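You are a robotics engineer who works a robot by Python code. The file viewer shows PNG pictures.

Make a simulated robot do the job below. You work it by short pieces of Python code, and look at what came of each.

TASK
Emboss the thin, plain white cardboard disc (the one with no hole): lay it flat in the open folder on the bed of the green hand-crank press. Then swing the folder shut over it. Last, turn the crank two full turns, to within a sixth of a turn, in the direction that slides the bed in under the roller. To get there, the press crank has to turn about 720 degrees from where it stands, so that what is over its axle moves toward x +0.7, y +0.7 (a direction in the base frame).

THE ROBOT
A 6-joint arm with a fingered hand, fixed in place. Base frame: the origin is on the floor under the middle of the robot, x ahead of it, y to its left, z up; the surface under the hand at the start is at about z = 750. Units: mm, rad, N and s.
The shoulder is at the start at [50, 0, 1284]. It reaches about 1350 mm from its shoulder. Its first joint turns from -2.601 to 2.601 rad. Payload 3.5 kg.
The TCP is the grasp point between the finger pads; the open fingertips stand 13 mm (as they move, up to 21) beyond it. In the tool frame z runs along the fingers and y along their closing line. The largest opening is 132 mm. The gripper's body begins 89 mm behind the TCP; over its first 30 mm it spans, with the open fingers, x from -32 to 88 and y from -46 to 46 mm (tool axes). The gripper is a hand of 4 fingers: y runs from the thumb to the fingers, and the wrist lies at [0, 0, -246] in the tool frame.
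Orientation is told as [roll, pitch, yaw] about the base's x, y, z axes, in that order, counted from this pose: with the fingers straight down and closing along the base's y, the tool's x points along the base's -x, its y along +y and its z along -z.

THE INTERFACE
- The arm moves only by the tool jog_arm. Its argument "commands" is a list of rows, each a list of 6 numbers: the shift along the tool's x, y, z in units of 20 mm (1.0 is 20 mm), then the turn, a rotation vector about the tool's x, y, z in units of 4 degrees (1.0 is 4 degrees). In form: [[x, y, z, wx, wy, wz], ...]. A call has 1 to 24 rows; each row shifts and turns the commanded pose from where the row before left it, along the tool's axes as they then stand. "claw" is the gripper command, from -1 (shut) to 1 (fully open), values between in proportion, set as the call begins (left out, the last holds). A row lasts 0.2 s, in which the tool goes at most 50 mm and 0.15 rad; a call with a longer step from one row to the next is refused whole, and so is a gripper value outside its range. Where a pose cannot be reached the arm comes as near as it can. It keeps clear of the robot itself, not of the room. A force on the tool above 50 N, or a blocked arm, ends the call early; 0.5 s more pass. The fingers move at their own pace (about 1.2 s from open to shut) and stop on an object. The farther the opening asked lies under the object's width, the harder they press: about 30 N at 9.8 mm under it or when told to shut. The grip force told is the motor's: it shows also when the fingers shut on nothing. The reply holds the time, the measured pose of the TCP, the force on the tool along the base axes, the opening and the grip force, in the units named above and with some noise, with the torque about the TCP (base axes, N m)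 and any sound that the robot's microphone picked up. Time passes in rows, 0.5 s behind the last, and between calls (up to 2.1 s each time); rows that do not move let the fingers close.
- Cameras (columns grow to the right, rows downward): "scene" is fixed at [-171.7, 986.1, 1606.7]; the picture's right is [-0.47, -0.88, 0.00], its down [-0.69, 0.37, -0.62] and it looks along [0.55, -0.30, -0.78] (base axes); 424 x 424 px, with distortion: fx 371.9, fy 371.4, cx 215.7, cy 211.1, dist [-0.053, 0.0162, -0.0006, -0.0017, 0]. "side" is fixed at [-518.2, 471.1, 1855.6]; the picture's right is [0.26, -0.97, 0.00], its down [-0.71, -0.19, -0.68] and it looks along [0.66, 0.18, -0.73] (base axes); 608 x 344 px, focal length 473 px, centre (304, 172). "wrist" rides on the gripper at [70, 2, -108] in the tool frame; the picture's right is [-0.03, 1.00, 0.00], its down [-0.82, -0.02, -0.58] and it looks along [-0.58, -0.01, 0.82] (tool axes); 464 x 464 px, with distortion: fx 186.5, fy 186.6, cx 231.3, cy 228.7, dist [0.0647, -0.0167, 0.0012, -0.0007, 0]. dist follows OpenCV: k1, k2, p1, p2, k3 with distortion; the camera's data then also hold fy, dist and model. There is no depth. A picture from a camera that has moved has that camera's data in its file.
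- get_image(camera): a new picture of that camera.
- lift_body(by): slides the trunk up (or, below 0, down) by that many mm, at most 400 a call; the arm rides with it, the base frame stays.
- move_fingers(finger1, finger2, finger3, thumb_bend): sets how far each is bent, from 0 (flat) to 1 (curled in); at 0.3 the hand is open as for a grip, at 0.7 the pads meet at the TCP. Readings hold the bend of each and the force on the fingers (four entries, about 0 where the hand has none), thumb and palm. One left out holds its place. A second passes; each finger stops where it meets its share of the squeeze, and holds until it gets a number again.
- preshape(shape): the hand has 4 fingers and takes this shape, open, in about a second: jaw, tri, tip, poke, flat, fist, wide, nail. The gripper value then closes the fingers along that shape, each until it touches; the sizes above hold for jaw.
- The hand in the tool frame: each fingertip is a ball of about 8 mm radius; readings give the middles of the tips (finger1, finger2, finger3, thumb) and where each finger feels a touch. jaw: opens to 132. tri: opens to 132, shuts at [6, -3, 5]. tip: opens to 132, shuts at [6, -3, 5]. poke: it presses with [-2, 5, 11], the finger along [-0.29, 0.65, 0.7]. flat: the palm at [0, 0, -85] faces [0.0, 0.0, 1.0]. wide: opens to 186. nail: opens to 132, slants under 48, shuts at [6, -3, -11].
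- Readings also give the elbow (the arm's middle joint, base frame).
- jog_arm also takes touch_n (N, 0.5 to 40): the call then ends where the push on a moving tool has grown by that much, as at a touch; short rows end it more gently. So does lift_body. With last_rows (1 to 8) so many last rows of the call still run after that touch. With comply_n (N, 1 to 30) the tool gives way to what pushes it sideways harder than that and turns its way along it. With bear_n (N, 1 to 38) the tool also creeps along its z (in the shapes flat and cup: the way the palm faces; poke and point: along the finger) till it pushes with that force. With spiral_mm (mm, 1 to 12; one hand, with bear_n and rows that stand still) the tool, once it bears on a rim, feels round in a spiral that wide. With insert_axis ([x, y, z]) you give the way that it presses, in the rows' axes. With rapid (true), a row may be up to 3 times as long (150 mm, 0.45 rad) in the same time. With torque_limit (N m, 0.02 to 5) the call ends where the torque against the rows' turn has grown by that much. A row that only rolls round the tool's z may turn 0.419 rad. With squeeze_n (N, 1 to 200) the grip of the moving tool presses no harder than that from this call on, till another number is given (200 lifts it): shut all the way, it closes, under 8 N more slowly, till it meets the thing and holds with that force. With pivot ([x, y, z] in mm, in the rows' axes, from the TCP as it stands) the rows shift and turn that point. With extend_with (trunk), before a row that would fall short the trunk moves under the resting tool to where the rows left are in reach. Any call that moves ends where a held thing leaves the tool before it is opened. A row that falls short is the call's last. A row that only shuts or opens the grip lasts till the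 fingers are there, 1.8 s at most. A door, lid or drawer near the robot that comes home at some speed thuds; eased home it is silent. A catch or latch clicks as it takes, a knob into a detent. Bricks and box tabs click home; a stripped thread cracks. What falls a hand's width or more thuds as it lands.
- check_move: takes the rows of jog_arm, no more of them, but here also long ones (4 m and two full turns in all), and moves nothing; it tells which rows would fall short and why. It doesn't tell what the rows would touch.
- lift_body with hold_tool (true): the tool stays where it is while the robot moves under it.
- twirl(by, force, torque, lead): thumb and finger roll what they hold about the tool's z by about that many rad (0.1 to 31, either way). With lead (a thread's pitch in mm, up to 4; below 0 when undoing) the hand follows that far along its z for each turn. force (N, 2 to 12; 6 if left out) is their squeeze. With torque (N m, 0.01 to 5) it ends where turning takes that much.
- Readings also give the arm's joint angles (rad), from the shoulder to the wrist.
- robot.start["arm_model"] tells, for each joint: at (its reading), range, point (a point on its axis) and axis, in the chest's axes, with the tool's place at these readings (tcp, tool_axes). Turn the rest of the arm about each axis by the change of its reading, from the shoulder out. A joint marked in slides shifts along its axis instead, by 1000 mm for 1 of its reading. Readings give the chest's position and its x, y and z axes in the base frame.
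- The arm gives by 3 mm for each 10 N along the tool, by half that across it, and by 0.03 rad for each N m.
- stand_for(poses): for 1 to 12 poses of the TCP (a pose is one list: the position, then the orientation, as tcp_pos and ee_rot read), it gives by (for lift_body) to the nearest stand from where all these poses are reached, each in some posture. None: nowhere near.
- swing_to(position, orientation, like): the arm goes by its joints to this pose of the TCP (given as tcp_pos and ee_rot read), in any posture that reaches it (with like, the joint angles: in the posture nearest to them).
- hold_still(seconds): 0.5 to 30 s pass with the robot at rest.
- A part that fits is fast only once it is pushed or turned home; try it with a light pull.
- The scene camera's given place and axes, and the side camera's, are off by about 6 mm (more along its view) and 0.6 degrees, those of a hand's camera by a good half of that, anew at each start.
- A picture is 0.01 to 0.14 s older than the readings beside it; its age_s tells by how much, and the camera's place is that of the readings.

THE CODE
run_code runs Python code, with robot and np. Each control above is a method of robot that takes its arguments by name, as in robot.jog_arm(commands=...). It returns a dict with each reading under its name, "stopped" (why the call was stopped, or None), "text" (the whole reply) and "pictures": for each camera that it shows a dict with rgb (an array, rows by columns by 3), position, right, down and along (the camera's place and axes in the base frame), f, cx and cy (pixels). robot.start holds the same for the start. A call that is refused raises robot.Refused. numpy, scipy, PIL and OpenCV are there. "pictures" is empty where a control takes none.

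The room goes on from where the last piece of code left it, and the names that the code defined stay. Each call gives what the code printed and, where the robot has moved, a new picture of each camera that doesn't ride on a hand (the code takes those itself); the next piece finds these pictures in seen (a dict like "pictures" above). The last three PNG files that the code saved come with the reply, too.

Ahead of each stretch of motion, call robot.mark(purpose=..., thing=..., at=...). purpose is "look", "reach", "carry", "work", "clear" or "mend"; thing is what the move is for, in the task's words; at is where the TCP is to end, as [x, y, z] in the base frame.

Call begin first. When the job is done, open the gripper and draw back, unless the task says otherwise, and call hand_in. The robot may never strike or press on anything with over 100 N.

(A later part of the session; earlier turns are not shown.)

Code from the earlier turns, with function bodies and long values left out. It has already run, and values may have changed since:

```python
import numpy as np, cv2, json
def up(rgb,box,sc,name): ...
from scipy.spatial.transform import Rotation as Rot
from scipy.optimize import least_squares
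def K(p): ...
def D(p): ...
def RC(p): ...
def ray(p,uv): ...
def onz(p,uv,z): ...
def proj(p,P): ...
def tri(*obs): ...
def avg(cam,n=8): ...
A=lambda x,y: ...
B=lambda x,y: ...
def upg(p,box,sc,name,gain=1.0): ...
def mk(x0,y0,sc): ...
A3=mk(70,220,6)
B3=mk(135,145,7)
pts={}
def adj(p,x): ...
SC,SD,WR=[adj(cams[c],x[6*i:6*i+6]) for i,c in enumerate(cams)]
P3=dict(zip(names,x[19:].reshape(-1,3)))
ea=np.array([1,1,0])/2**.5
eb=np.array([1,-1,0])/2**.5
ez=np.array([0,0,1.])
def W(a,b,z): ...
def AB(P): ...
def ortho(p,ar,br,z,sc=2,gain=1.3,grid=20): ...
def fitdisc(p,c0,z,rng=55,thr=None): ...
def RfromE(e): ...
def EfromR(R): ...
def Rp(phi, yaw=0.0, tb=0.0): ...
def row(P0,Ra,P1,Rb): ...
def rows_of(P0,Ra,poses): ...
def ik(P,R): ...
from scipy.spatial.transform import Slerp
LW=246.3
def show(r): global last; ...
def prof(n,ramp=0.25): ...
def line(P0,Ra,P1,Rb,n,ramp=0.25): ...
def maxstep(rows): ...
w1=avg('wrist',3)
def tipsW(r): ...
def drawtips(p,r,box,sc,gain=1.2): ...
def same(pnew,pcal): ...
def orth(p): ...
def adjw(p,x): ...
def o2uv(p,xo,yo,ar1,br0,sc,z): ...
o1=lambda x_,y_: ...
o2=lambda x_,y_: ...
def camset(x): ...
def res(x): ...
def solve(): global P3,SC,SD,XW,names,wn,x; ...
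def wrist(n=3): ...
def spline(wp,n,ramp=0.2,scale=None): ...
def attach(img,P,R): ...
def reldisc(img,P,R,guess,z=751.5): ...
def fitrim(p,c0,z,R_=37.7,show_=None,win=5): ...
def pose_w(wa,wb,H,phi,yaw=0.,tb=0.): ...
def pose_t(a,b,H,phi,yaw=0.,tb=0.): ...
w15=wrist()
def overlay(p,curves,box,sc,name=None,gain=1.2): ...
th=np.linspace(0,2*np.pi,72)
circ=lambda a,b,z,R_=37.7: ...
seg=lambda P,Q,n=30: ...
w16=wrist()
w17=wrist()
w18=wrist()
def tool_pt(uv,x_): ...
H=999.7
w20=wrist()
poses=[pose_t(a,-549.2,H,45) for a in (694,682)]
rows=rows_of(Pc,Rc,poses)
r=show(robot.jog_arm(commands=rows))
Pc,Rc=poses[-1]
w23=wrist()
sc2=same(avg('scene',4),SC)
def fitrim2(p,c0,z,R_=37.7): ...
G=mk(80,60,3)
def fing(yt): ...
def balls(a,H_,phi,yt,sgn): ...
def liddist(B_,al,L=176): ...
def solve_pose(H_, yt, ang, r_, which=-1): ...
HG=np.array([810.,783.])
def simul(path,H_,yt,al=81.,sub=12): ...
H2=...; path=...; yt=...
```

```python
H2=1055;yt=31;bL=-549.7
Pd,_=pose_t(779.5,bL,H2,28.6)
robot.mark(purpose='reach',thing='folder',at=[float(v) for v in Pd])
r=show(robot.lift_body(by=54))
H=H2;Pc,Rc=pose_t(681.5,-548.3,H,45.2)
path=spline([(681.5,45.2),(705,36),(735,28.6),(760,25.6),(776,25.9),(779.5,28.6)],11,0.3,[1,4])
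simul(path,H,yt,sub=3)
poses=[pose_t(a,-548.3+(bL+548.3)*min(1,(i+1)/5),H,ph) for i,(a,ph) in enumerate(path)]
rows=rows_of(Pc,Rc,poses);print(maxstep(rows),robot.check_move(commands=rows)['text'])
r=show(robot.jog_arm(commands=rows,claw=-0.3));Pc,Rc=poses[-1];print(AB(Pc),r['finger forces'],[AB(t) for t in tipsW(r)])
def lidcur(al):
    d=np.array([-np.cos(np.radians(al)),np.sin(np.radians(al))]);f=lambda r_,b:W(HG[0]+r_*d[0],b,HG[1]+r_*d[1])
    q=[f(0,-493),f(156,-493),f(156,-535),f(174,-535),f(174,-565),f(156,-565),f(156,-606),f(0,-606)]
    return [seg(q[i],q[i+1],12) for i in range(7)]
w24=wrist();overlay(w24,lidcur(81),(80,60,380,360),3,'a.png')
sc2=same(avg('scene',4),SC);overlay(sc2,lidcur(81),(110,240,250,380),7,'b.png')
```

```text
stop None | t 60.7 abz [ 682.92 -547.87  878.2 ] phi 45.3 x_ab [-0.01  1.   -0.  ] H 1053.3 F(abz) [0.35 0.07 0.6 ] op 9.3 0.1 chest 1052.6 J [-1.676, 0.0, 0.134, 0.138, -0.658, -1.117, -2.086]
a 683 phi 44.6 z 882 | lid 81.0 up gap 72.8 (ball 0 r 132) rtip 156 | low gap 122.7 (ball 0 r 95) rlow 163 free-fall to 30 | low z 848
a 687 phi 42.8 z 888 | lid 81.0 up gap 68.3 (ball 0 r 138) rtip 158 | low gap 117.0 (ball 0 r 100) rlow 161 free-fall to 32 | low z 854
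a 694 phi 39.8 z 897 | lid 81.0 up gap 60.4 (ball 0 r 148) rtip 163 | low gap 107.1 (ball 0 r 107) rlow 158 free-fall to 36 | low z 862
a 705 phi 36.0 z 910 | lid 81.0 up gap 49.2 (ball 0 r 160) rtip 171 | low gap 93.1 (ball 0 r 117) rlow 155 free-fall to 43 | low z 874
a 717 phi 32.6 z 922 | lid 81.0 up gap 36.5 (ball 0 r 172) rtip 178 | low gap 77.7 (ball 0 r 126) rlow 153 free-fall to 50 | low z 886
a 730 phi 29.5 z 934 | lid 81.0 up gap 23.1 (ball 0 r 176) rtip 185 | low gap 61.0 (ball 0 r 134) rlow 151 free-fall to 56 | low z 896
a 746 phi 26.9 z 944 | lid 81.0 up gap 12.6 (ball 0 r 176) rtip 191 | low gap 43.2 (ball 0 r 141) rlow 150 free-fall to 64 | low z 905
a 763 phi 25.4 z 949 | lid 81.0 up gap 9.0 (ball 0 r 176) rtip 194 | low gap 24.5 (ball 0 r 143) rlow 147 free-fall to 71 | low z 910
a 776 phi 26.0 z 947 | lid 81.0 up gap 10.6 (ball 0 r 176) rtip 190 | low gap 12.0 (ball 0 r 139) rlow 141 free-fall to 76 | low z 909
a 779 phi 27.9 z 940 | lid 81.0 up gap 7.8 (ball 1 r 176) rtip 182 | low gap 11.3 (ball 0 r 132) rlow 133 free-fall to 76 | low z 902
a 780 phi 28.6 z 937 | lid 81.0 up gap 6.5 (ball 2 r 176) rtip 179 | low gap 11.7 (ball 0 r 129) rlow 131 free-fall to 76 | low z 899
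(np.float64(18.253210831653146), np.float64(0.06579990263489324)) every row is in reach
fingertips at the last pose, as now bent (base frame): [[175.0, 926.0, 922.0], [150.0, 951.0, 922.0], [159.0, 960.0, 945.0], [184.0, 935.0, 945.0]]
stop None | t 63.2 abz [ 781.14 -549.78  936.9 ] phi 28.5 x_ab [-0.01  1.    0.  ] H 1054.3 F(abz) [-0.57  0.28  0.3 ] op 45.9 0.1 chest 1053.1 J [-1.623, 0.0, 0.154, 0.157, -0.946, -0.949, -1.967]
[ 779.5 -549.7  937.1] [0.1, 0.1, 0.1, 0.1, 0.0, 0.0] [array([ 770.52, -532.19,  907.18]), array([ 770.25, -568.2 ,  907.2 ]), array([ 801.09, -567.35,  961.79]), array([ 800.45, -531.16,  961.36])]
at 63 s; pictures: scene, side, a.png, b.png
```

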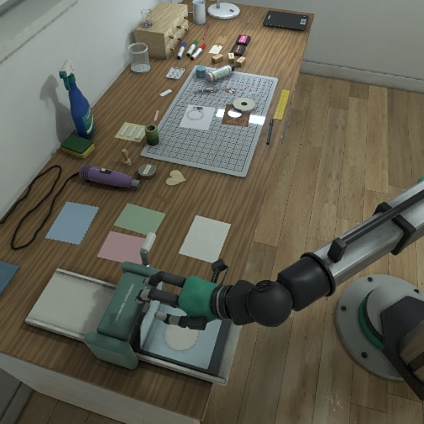

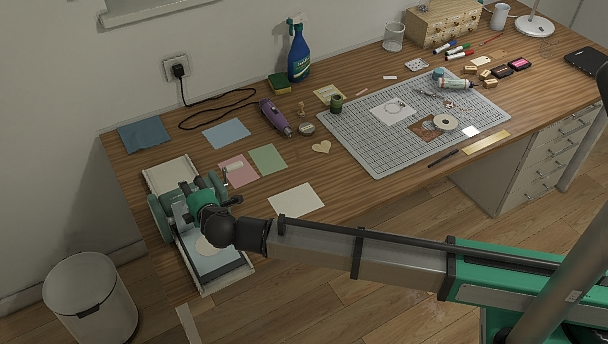

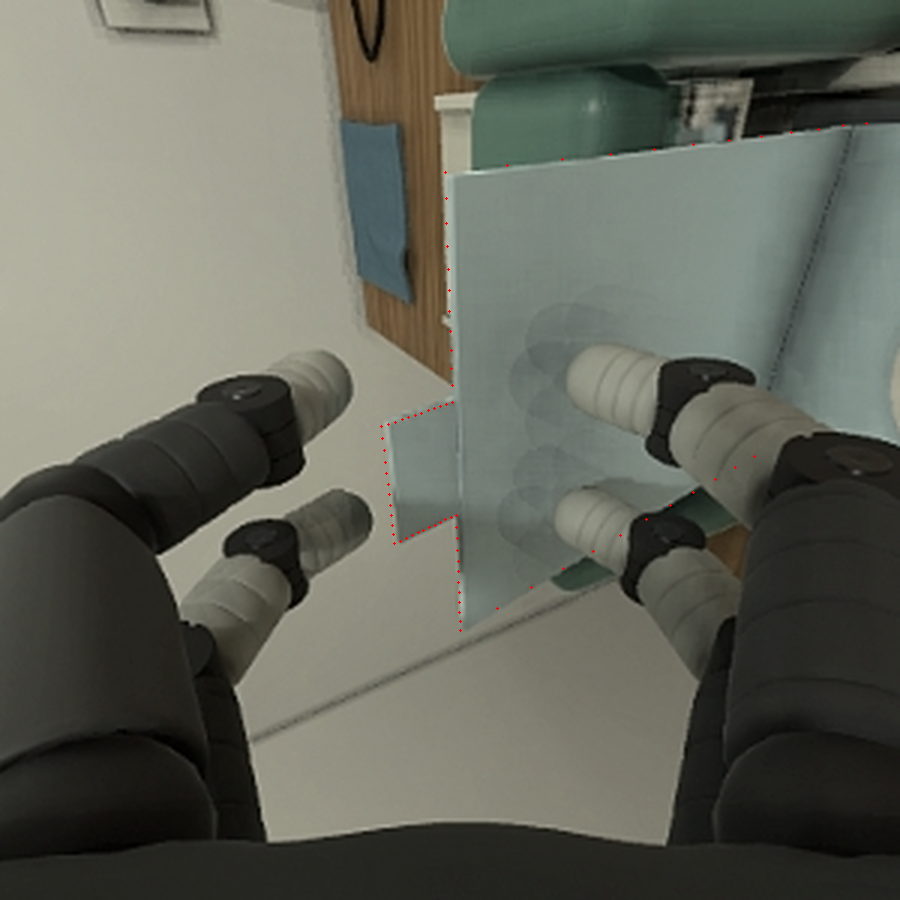

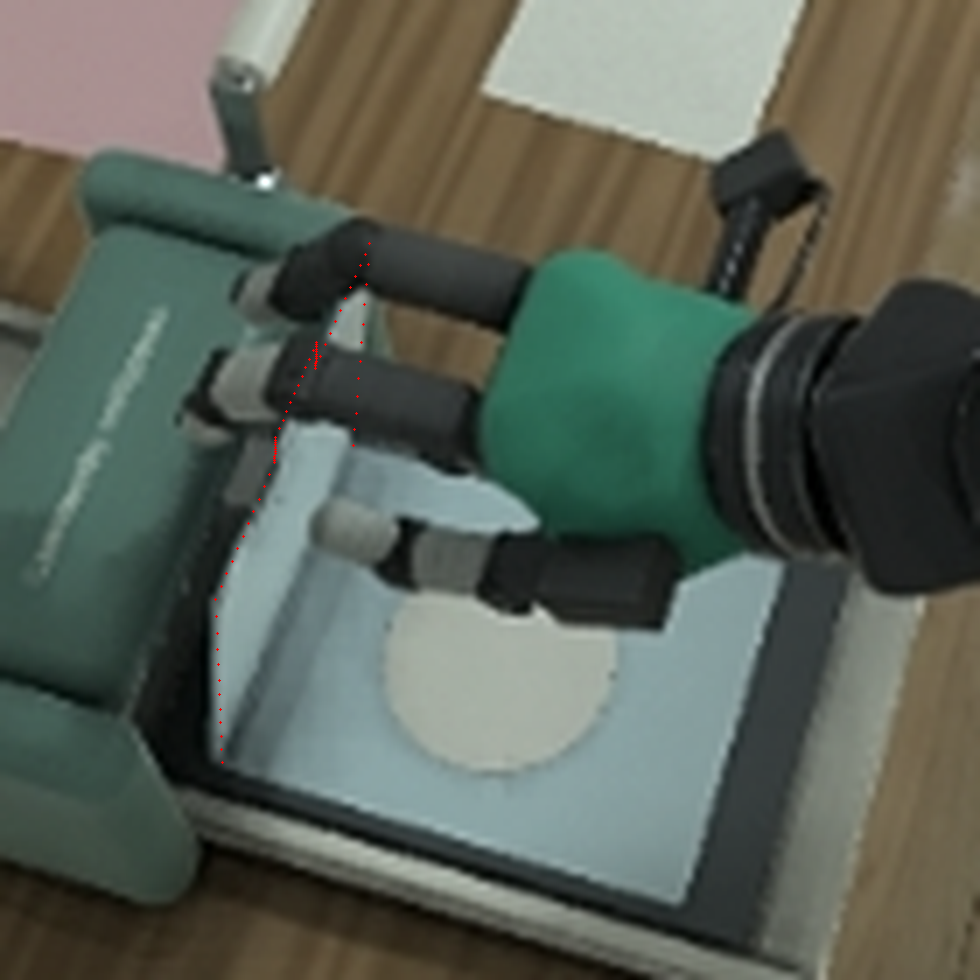

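```python
wp=[(779.5,28.6)]+[solve_pose(H,yt,an,r_) for an,r_ in [(85,166),(80,157),(72,152),(62,150),(54,148),(46,143)]]
path=spline(wp,11,0.3,[1,4]);simul(path,H,yt,sub=6)
poses=[pose_t(a,bL,H,ph) for a,ph in path]
rows=rows_of(Pc,Rc,poses);print(maxstep(rows))
robot.mark(purpose='work',thing='folder',at=[float(v) for v in W(660,bL,800)])
r=show(robot.jog_arm(commands=rows));Pc,Rc=poses[-1];print(AB(Pc),r['finger forces'],[AB(t) for t in tipsW(r)])
w25=wrist();overlay(w25,lidcur(42),(80,60,380,360),3,'a.png')
sc2=same(avg('scene',4),SC);overlay(sc2,lidcur(42),(110,260,250,400),7,'b.png')
```

```text
a 779 phi 29.2 z 935 | lid 81.0 up gap 4.8 (ball 3 r 176) rtip 177 | low gap 12.9 (ball 0 r 127) rlow 129 free-fall to 75 | low z 897
a 777 phi 31.1 z 928 | lid 80.8 up gap 0.0 (ball 5 r 176) rtip 169 | low gap 16.6 (ball 0 r 122) rlow 124 free-fall to 73 | low z 891
a 769 phi 33.5 z 919 | lid 77.0 up gap 0.1 (ball 8 r 176) rtip 161 | low gap 19.3 (ball 0 r 117) rlow 120 free-fall to 68 | low z 883
a 754 phi 35.6 z 912 | lid 71.6 up gap 0.2 (ball 10 r 176) rtip 155 | low gap 25.2 (ball 0 r 118) rlow 122 free-fall to 60 | low z 876
a 739 phi 37.4 z 905 | lid 66.6 up gap 0.0 (ball 10 r 176) rtip 152 | low gap 31.8 (ball 0 r 121) rlow 128 free-fall to 52 | low z 870
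a 724 phi 39.3 z 899 | lid 61.6 up gap 0.2 (ball 10 r 176) rtip 150 | low gap 37.9 (ball 0 r 127) rlow 135 free-fall to 45 | low z 864
a 710 phi 41.5 z 892 | lid 55.8 up gap 0.2 (ball 0 r 149) rtip 150 | low gap 41.3 (ball 0 r 134) rlow 143 free-fall to 39 | low z 857
a 697 phi 44.2 z 883 | lid 49.9 up gap 0.2 (ball 0 r 147) rtip 148 | low gap 42.9 (ball 0 r 141) rlow 151 free-fall to 33 | low z 849
a 689 phi 46.8 z 876 | lid 45.6 up gap 0.1 (ball 0 r 145) rtip 145 | low gap 43.2 (ball 0 r 146) rlow 155 free-fall to 29 | low z 843
a 685 phi 48.4 z 871 | lid 43.1 up gap 0.0 (ball 0 r 143) rtip 143 | low gap 43.1 (ball 0 r 149) rlow 158 free-fall to 27 | low z 838
a 684 phi 48.9 z 869 | lid 42.2 up gap 0.2 (ball 0 r 143) rtip 143 | low gap 42.8 (ball 0 r 150) rlow 159 free-fall to 26 | low z 837
(np.float64(16.40239208461528), np.float64(0.048276476224514434))
stop None | t 65.9 abz [ 684.34 -550.84  867.6 ] phi 48.9 x_ab [-0.01  1.   -0.  ] H 1053.3 F(abz) [-0.14  0.14  0.1 ] op 46.5 0.0 chest 1052.7 J [-1.662, 0.0, 0.14, 0.143, -0.593, -1.14, -2.119]
[ 684.   -549.7   869.27] [0.0, 0.1, 0.0, 0.0, 0.0, 0.1] [array([ 664.  , -533.44,  843.32]), array([ 663.75, -569.44,  843.72]), array([ 711.72, -568.29,  884.09]), array([ 710.98, -532.1 ,  883.62])]
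at 66 s; pictures: scene, side, a.png, b.png
```

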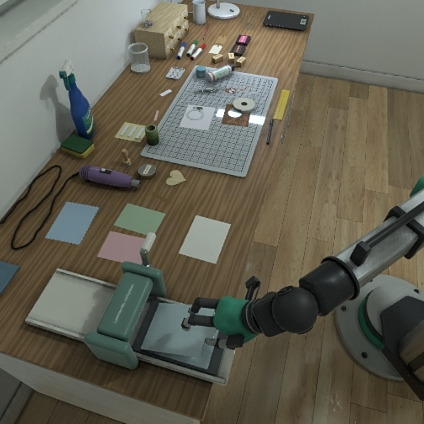

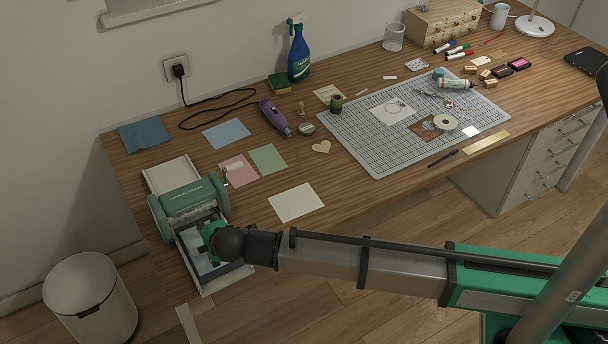

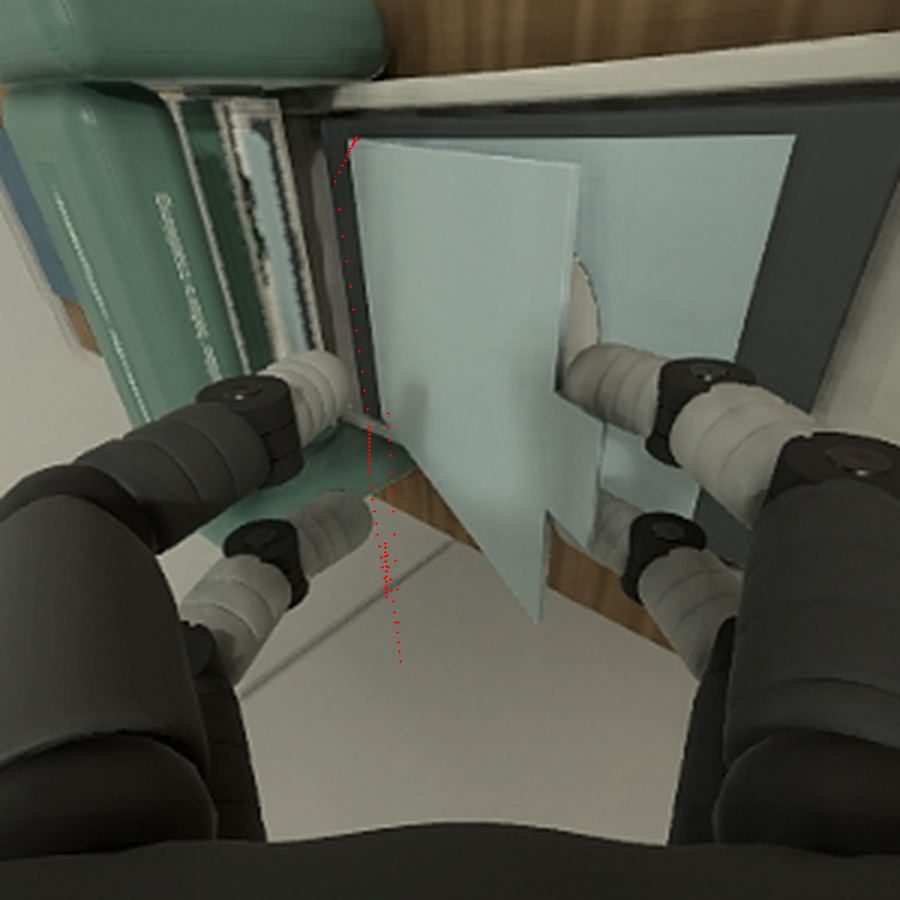

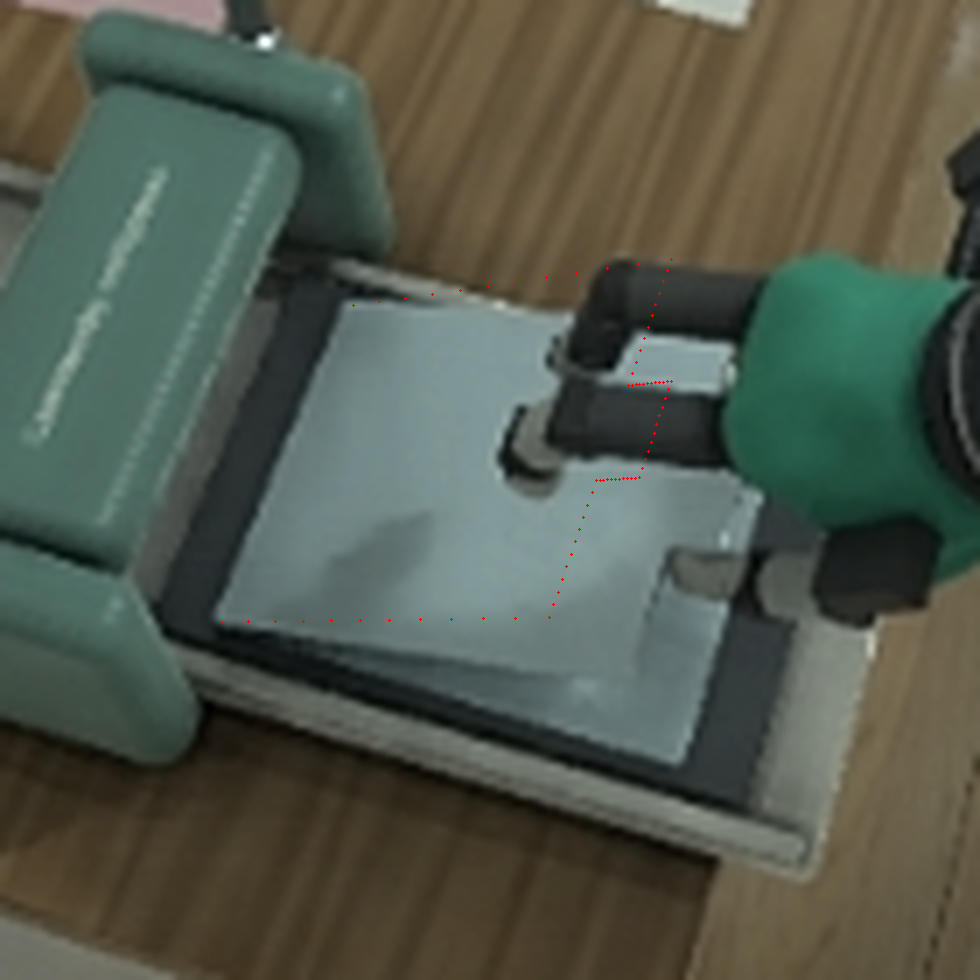

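```python
r=show(robot.lift_body(by=-47));print(r['finger forces'],[AB(t) for t in tipsW(r)])
H=H-47;Pc=Pc-47*ez
w26=wrist();overlay(w26,lidcur(10),(80,60,380,360),3,'a.png')
assert r['stopped'] is None and np.linalg.norm(r['force'])<3
path=spline([(684,48.9),(668,49.8),(650,50.2),(636,50)],8,0.3,[1,4])
poses=[pose_t(a,bL,H,ph) for a,ph in path]
print([balls(a,1053.3-47,ph,yt,1)[0].round(1).tolist() for a,ph in path])
rows=rows_of(Pc,Rc,poses);print(maxstep(rows))
r=show(robot.jog_arm(commands=rows));Pc,Rc=poses[-1];print(AB(Pc),r['finger forces'],[AB(t) for t in tipsW(r)]);print(r['text'])
w27=wrist();overlay(w27,lidcur(0),(80,60,380,360),3,'b.png')
sc2=same(avg('scene',4),SC);overlay(sc2,lidcur(0),(110,260,250,400),7,'c.png')
```

```text
stop None | t 66.8 abz [ 685.61 -549.7   820.6 ] phi 49.0 x_ab [-0.01  1.   -0.  ] H 1006.6 F(abz) [ 0.21 -0.07 -0.2 ] op 46.5 0.1 chest 1006.8 J [-1.662, 0.0, 0.14, 0.143, -0.592, -1.141, -2.121]
[0.0, 0.1, 0.1, 0.0, 0.0, 0.1] [array([ 665.24, -532.26,  796.38]), array([ 664.96, -568.27,  796.75]), array([ 713.01, -567.2 ,  837.02]), array([ 712.3 , -531.01,  836.58])]
[[662.2, 796.3, 8.0], [656.8, 795.5, 8.0], [648.3, 794.4, 8.0], [639.7, 793.7, 8.0], [631.1, 793.4, 8.0], [622.5, 793.5, 8.0], [617.2, 793.8, 8.0], [615.5, 793.9, 8.0]]
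(np.float64(8.55924792508381), np.float64(0.007750520027588366))
stop None | t 68.8 abz [ 635.69 -550.41  818.  ] phi 50.0 x_ab [-0.01  1.   -0.  ] H 1006.5 F(abz) [-0.85 -0.57 -0.4 ] op 46.5 0.1 chest 1006.9 J [-1.71, 0.0, 0.126, 0.129, -0.595, -1.178, -2.086]
[ 636.   -549.7   819.32] [0.0, 0.1, 0.0, 0.0, 0.0, 0.0] [array([ 614.94, -532.93,  794.14]), array([ 614.65, -568.93,  794.45]), array([ 663.35, -567.94,  833.95]), array([ 662.63, -531.75,  833.59])]
clock: 68.8
tcp_pos: [60.3, 838.7, 818.0]
ee_rot: [-0.699, -0.001, 2.347]
force: [-1.0, -0.2, -0.4]
wrist_torque: [0.01, 0.01, 0.01]
opening: 46.5
gripper_force: 0.1
shape: jaw
bend: [0.56, 0.56, 0.56, 0.56]
finger forces: [0.0, 0.1, 0.0, 0.0, 0.0, 0.0]
fingertips: [[17.7, 31.1, 5.0], [-18.3, 31.4, 4.4], [-17.8, -31.3, 5.5], [18.4, -30.8, 5.5]]
joint angles: [-1.71, 0.0, 0.126, 0.129, -0.595, -1.178, -2.086]
elbow: [-40.2, 630.3, 1005.6]
joints allow a turn about the tool's z of: [5.061, -0.873]
trunk travel left (down, up): [-672.0, 298.0]
chest position: [-0.5, -0.7, 1006.9]
chest axes: [[1.0, 0.0, 0.0], [0.0, 1.0, 0.0], [0.0, 0.0, 1.0]]
at 69 s; pictures: scene, side, a.png, b.png, c.png
```

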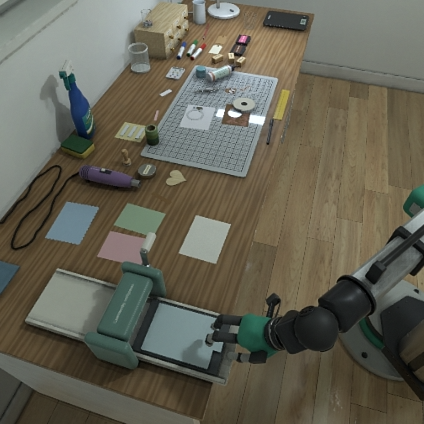

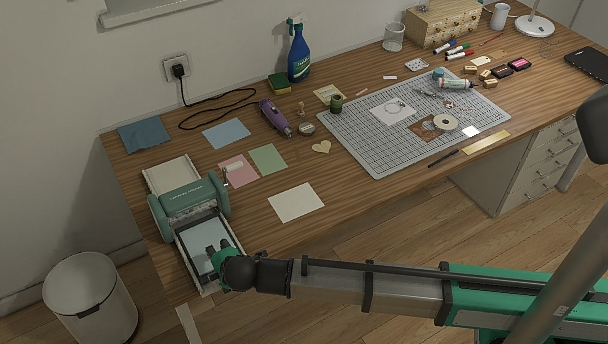

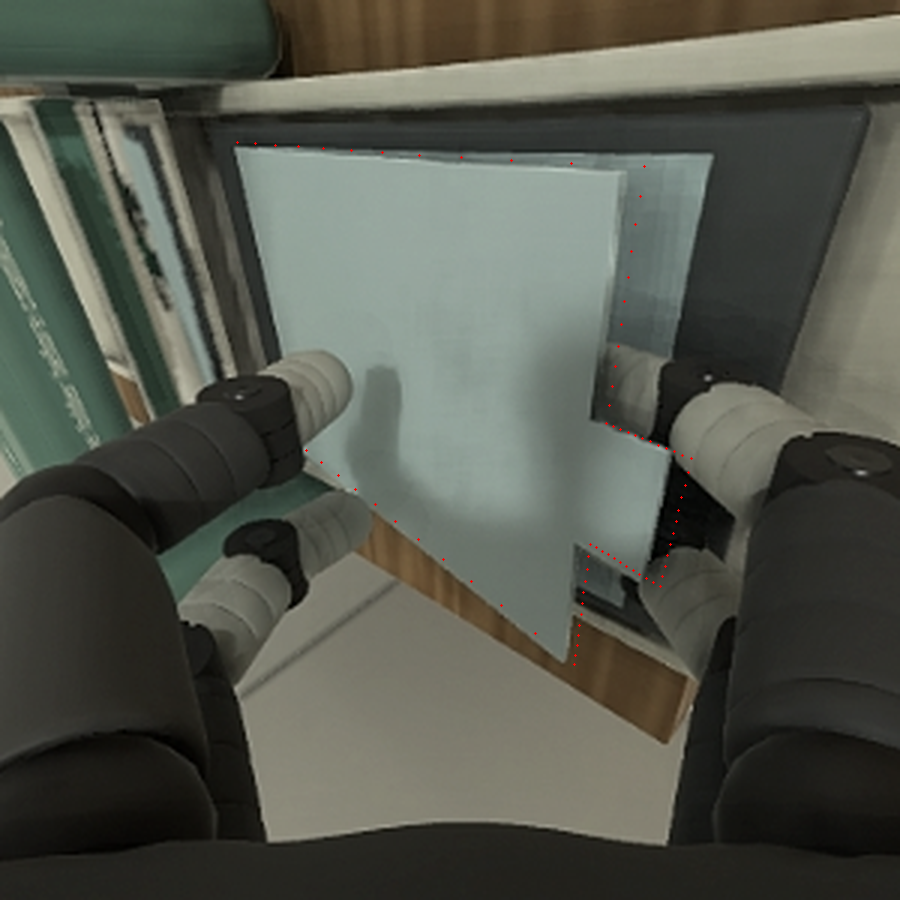

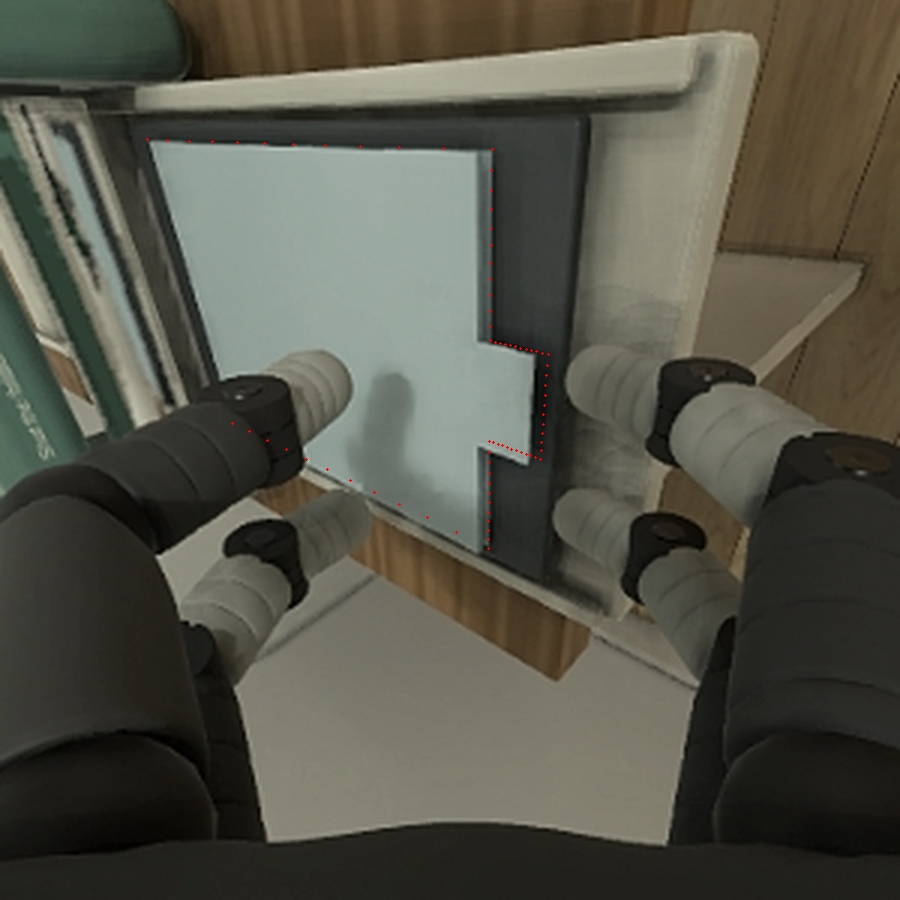

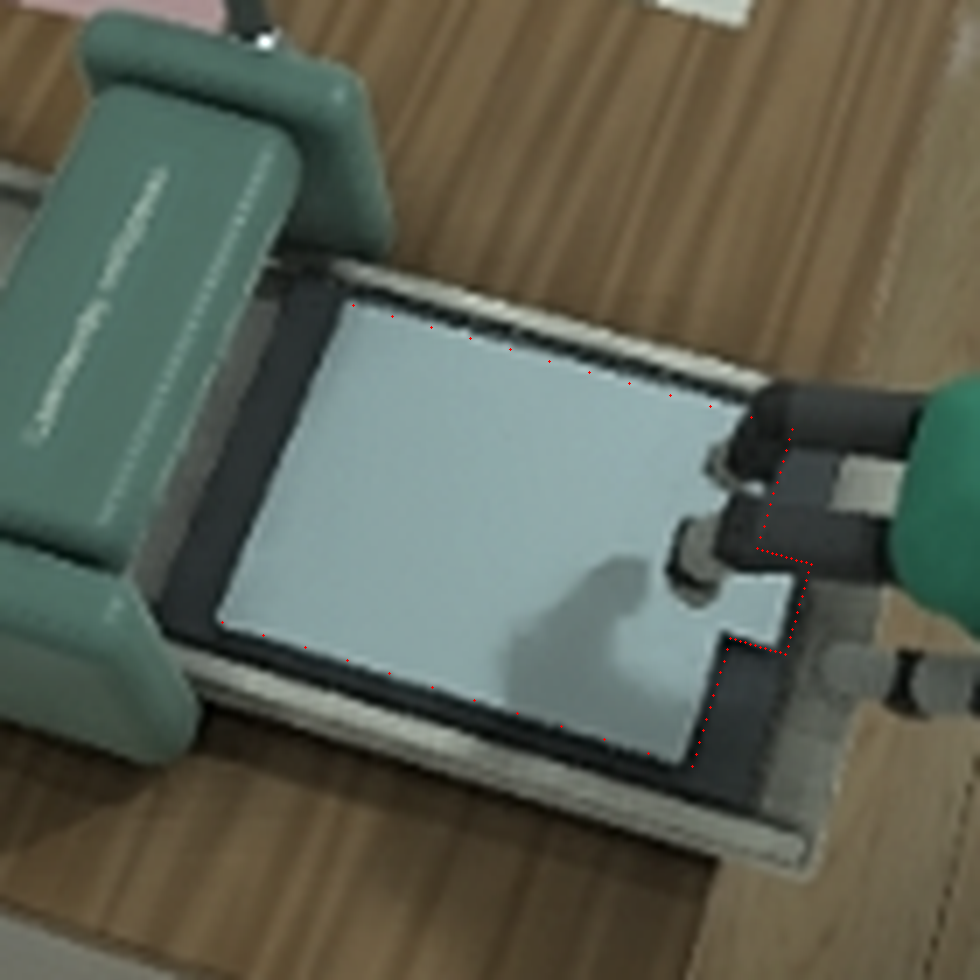

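```python
w1c=adjw(w1,XW)
Z1=mk(230,250,9);Z2=mk(140,150,5);Z3=mk(150,120,5)
X_,e=tri((w1c,Z1(308,437)),(w16,Z2(85,86)),(w15,Z2(173,87)),(w18,Z3(32,323)),(SC,A3(494,85)),(SD,B3(746,128)));print('hend',AB(X_),e)
X_,e=tri((w1c,Z1(328,357)),(SD,B3(640,279)));print('hub',AB(X_),e)
X_,e=tri((SC,A3(444,187)),(SD,B3(624,172)));print('pin',AB(X_),e)
for c_,nm,bx in [(SC,'scene',(125,222,175,282)),(SD,'side',(205,152,255,212))]:
    p=same(avg(nm,10),c_);overlay(p,[],bx,16,'a.png' if nm=='scene' else 'b.png',1.6)
    if nm=='scene':sc3=p
    else: sd3=p
overlay(w17,[],(140,160,260,250),8,'c.png',1.4);
```

```text
hend [ 860.08 -383.72  899.84] [0.3, 1.3, 2.5, 2.4, 1.8, 1.8]
hub [ 860.47 -436.36  840.29] [0.1, 0.1]
pin [ 856.09 -436.15  908.74] [0.4, 0.4]
at 69 s; pictures: a.png, b.png, c.png
```

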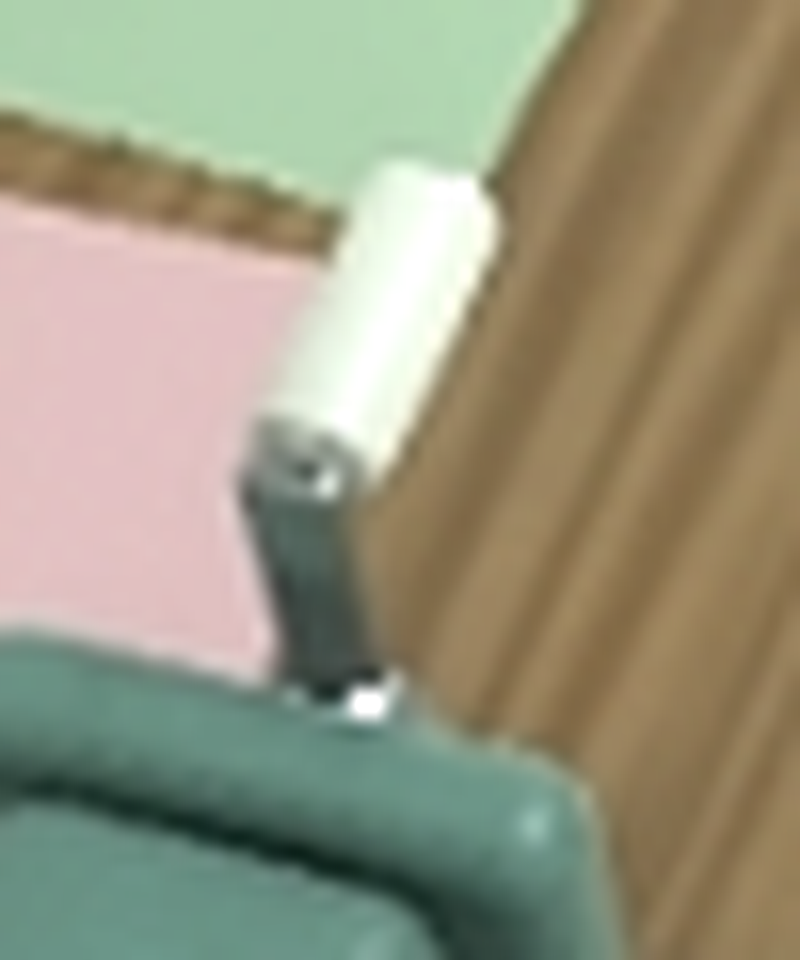

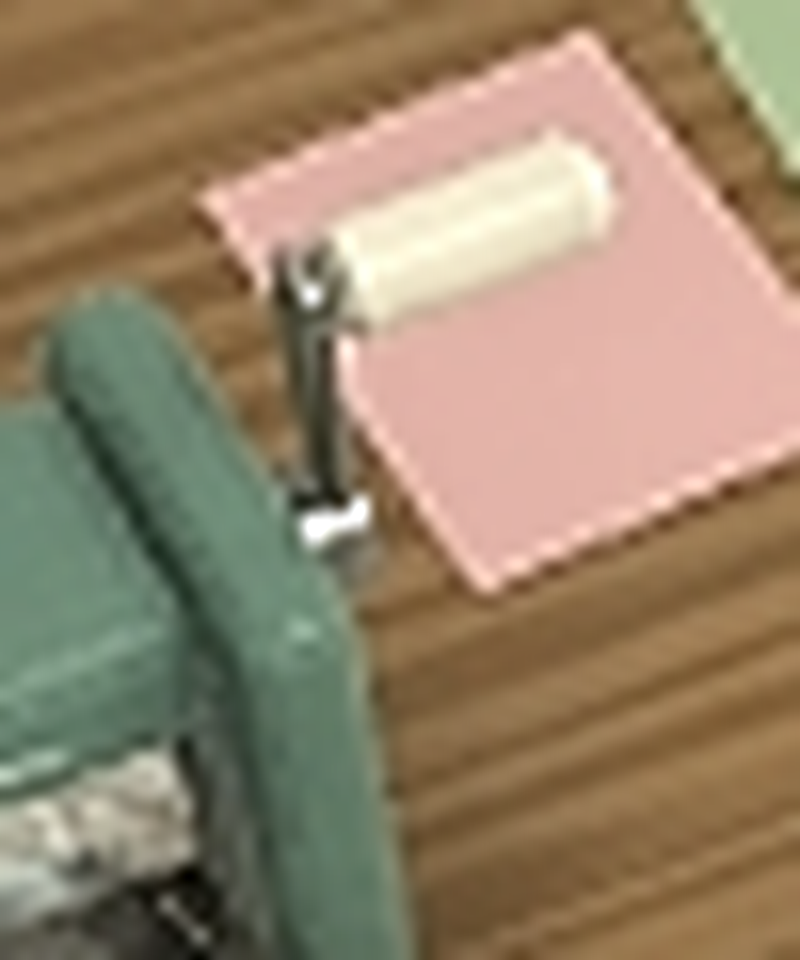

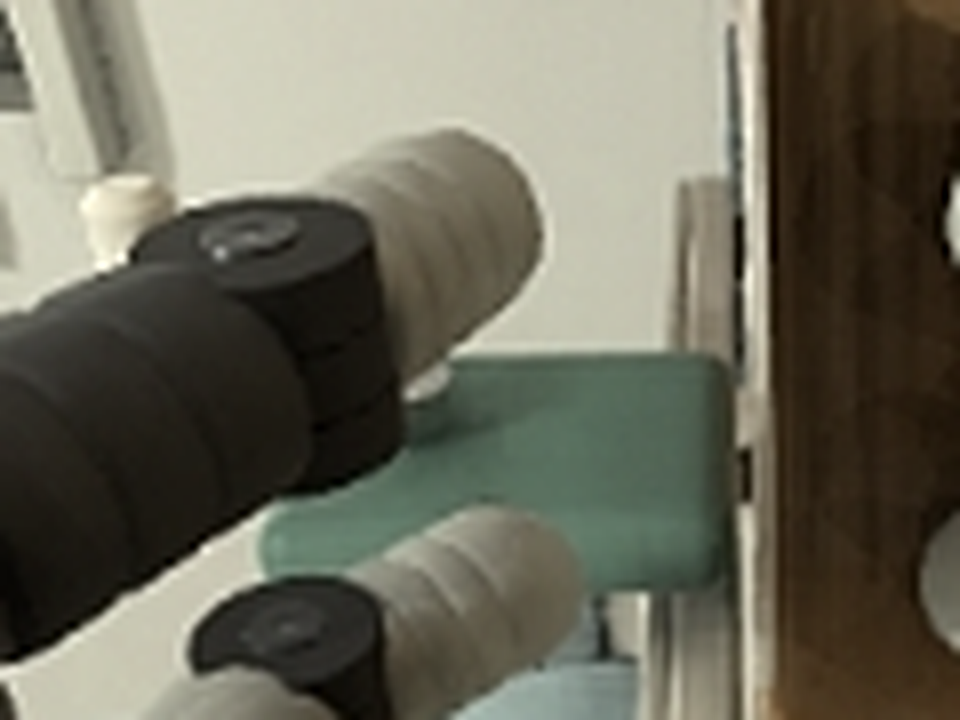

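```python
H=1006.7
Pc,Rc=pose_t(635.8,-550.1,H,50)
robot.mark(purpose='reach',thing='press crank',at=[float(v) for v in W(857,-398,901)])
path=spline([(635.8,-550.1,50),(650,-520,40),(700,-445,28),(765,-402,23),(815,-397,22.5)],11,0.3,[1,1,4])
poses=[pose_t(a,b,H,ph) for a,b,ph in path]
for (a,b,ph),(P,R) in zip(path,poses): print(AB(P),round(ph,1),balls(a,H,ph,31,1)[0].round(0))
rows=rows_of(Pc,Rc,poses);print(maxstep(rows),robot.check_move(commands=rows)['text'])
r=show(robot.jog_arm(commands=rows));Pc,Rc=poses[-1];print(AB(Pc))
w28=wrist(5);rw28=r
overlay(w28,[],(130,90,400,330),4,'a.png',1.3);
```

```text
[ 637.18 -547.06  821.2 ] 48.9 [617. 797.   8.]
[ 641.42 -537.79  831.04] 45.5 [623. 806.   8.]
[ 649.54 -520.92  847.58] 40.2 [633. 821.   8.]
[ 663.73 -494.73  866.43] 34.7 [650. 838.   8.]
[ 682.05 -466.83  881.16] 30.6 [671. 852.   8.]
[ 704.56 -440.21  893.21] 27.4 [695. 863.   8.]
[ 731.83 -417.4   903.5 ] 24.8 [723. 873.   8.]
[ 764.76 -402.07  910.43] 23.0 [757. 880.   8.]
[ 792.48 -397.82  912.23] 22.6 [785. 882.   8.]
[ 809.37 -397.13  912.43] 22.5 [802. 882.   8.]
[ 815.   -397.    912.45] 22.5 [808. 882.   8.]
(np.float64(37.00704333385994), np.float64(0.09646424503275253)) every row is in reach
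fingertips at the last pose, as now bent (base frame): [[304.0, 838.0, 882.0], [279.0, 864.0, 882.0], [296.0, 880.0, 939.0], [321.0, 855.0, 939.0]]
stop None | t 71.4 abz [ 814.23 -395.48  911.9 ] phi 22.7 x_ab [-0.01  1.    0.  ] H 1006.9 F(abz) [ 0.35 -0.35  0.3 ] op 46.5 0.1 chest 1008.0 J [-1.449, 0.0, 0.108, 0.112, -0.977, -0.761, -2.025]
[ 815.   -397.    912.45]
at 71 s; pictures: scene, side, a.png
```

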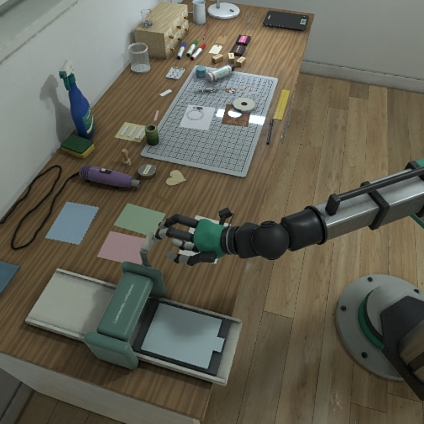

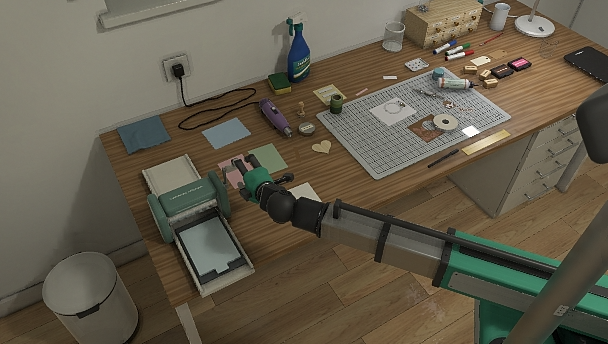

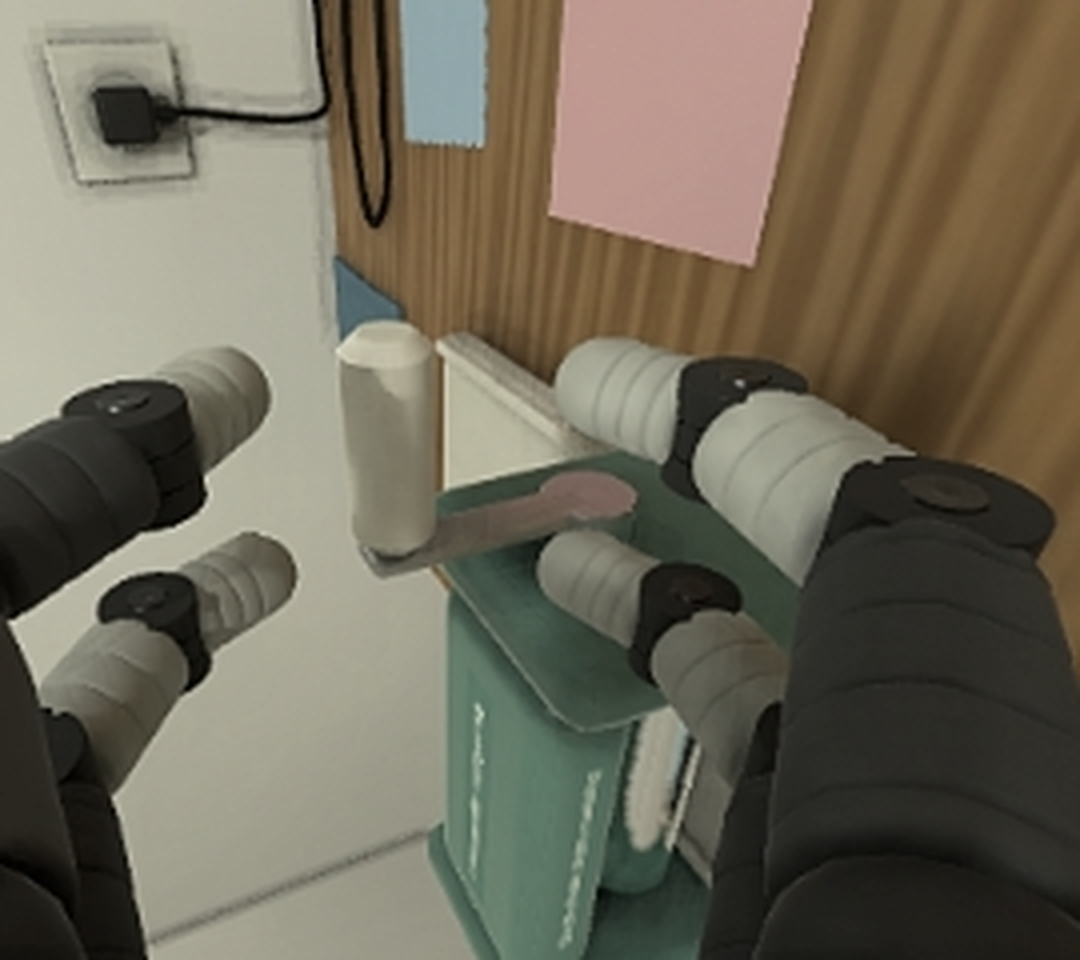

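```python
Z4=mk(130,90,4);Z5=mk(125,222,16);Z6=mk(205,152,16)
print('pink check',AB(onz(w28,Z4(550,214),750.5)),AB(P3['pink4']),AB(onz(w28,Z4(754,267),750.5)),AB(P3['pink3']))
print('pink check w1',AB(onz(w1c,pts['pink3'][1]['w1'],750.5)))
for nm,obs in {'hend':[(w28,Z4(385,331)),(w1c,Z1(306,430)),(w16,Z2(84,82)),(w15,Z2(173,83)),(SC,Z5(447,185)),(SD,Z6(585,178))],
 'hend2':[(w28,Z4(385,331)),(SC,Z5(447,185)),(SD,Z6(585,178))],
 'hend3':[(w28,Z4(385,331)),(w1c,Z1(306,430))],
 'hub':[(w28,Z4(588,495)),(w1c,Z1(328,357))],'hub3':[(w28,Z4(588,495)),(w1c,Z1(328,357)),(SD,Z6(357,535)),(w15,Z2(343,206))],
 'root':[(w28,Z4(396,535)),(SD,Z6(345,285)),(SC,Z5(322,440))]}.items():
    X_,e=tri(*obs);print(nm,AB(X_),e)
def onb(p,uv,b):
    o,d=ray(p,uv);return o+d*(b-o@eb)/(d@eb)
for b in (-430,-433,-436): print(b,'hub',AB(onb(w28,Z4(588,495),b)),AB(onb(w1c,Z1(328,357),b)),'root',AB(onb(w28,Z4(396,535),b)))
for b in (-378,-381,-384): print(b,'end',AB(onb(w28,Z4(385,331),b)))
o,d1=ray(w28,Z4(342,400));o,d2=ray(w28,Z4(433,400));print('diam',np.arccos(d1@d2)*np.linalg.norm(W(859,-398,901)-o))
```

```text
pink check [1035.95 -403.31  750.5 ] [1034.45 -401.38  750.51] [ 910.19 -399.22  750.5 ] [ 909.21 -396.71  750.57]
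pink check w1 [ 908.71 -396.99  750.5 ]
hend [ 859.99 -381.95  900.16] [0.2, 0.9, 0.9, 3.0, 2.2, 1.6]
hend2 [ 859.16 -381.72  901.62] [1.0, 1.2, 1.5]
hend3 [ 860.3  -382.01  899.63] [0.5, 0.5]
hub [ 860.49 -436.22  841.37] [0.9, 0.9]
hub3 [ 860.29 -436.6   839.22] [2.6, 0.7, 2.4, 2.3]
root [ 856.84 -429.34  902.58] [2.2, 0.5, 2.0]
-430 hub [ 851.41 -430.    849.19] [ 859.41 -430.    844.96] root [ 854.85 -430.    901.44]
-433 hub [ 855.56 -433.    846.  ] [ 859.88 -433.    842.73] root [ 859.09 -433.    899.83]
-436 hub [ 859.7  -436.    842.81] [ 860.36 -436.    840.5 ] root [ 863.34 -436.    898.21]
-378 end [ 848.21 -378.    904.62]
-381 end [ 856.69 -381.    901.44]
-384 end [ 865.17 -384.    898.25]
diam 20.071660060794983
at 71 s; pictures: none, as the robot has not moved
```

```python
CA,CZ,CR,CB=860.2,840.5,60.0,-403.5;DEL=4.0;ZG=3.0
def crank_pose(thd,back=0.,ca=None,cz=None,cr=None):
    ca=CA if ca is None else ca;cz=CZ if cz is None else cz;cr=CR if cr is None else cr
    t=np.radians(thd);hp=W(ca+cr*np.sin(t),CB,cz+cr*np.cos(t))
    L=(LW+ZG+back)*np.cos(np.radians(DEL));phi=np.degrees(np.arcsin((H-hp[2])/L))
    R=Rp(phi)@Rot.from_rotvec([0,-np.radians(DEL),0]).as_matrix()
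    return hp-(ZG+back)*R[:,2],R
P_,R_=crank_pose(-0.5);print(AB(P_),AB(R_[:,2]),ik(P_,R_))
Pc=Pc+eb*0.8-ea*0.4
poses=[]
for u in prof(5,0.4):
    Pq,Rq=crank_pose(-0.5,43*(1-u));Rq=Slerp([0,1],Rot.from_matrix([Rc,Rq]))(min(1,u*1.6)).as_matrix()
    Pq[2]=H+LW*Rq[2,2];poses.append((Pq,Rq));print(AB(Pq))
rows=rows_of(Pc,Rc,poses);print(maxstep(rows),robot.check_move(commands=rows)['text'])
r=show(robot.jog_arm(commands=rows));Pc,Rc=poses[-1];print(AB(Pc),[AB(t) for t in tipsW(r)])
w29=wrist(5)
def cyl(thd):
    t=np.radians(thd);a_,z_=CA+CR*np.sin(t),CZ+CR*np.cos(t)
    return [np.array([W(a_+10*np.cos(q),b_,z_+10*np.sin(q)) for q in th[::2]]) for b_ in(-382,-431)]+[np.array([W(CA+12*np.cos(q),-435.5,CZ+12*np.sin(q)) for q in th[::2]])]
overlay(w29,cyl(-0.5),(130,120,370,330),4,'a.png',1.3);
```

```text
[ 856.97 -403.29  901.78] [ 0.9  -0.07 -0.43] [  -1.4   732.78 1006.7    -0.83   -0.68   -2.16]
[ 820.34 -400.54  912.91]
[ 830.5  -401.29  912.47]
[ 843.86 -402.29  907.48]
[ 853.72 -403.04  903.26]
[ 856.97 -403.29  901.78]
(np.float64(14.297993964780058), np.float64(0.03977077905960358)) every row is in reach
fingertips at the last pose, as now bent (base frame): [[328.0, 873.0, 871.0], [302.0, 897.0, 872.0], [321.0, 916.0, 928.0], [347.0, 892.0, 927.0]]
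stop None | t 72.7 abz [ 857.23 -403.69  902.7 ] phi 25.4 x_ab [ 0.06  1.   -0.03] H 1008.0 F(abz) [-0.21 -0.07 -0.3 ] op 46.5 0.0 chest 1008.0 J [-1.4, 0.0, 0.126, 0.129, -0.833, -0.688, -2.154]
[ 856.97 -403.29  901.78] [array([ 849.42, -386.37,  871.96]), array([ 846.71, -422.26,  872.96]), array([ 874.58, -421.77,  929.13]), array([ 876.42, -385.64,  927.67])]
at 73 s; pictures: scene, side, a.png
```

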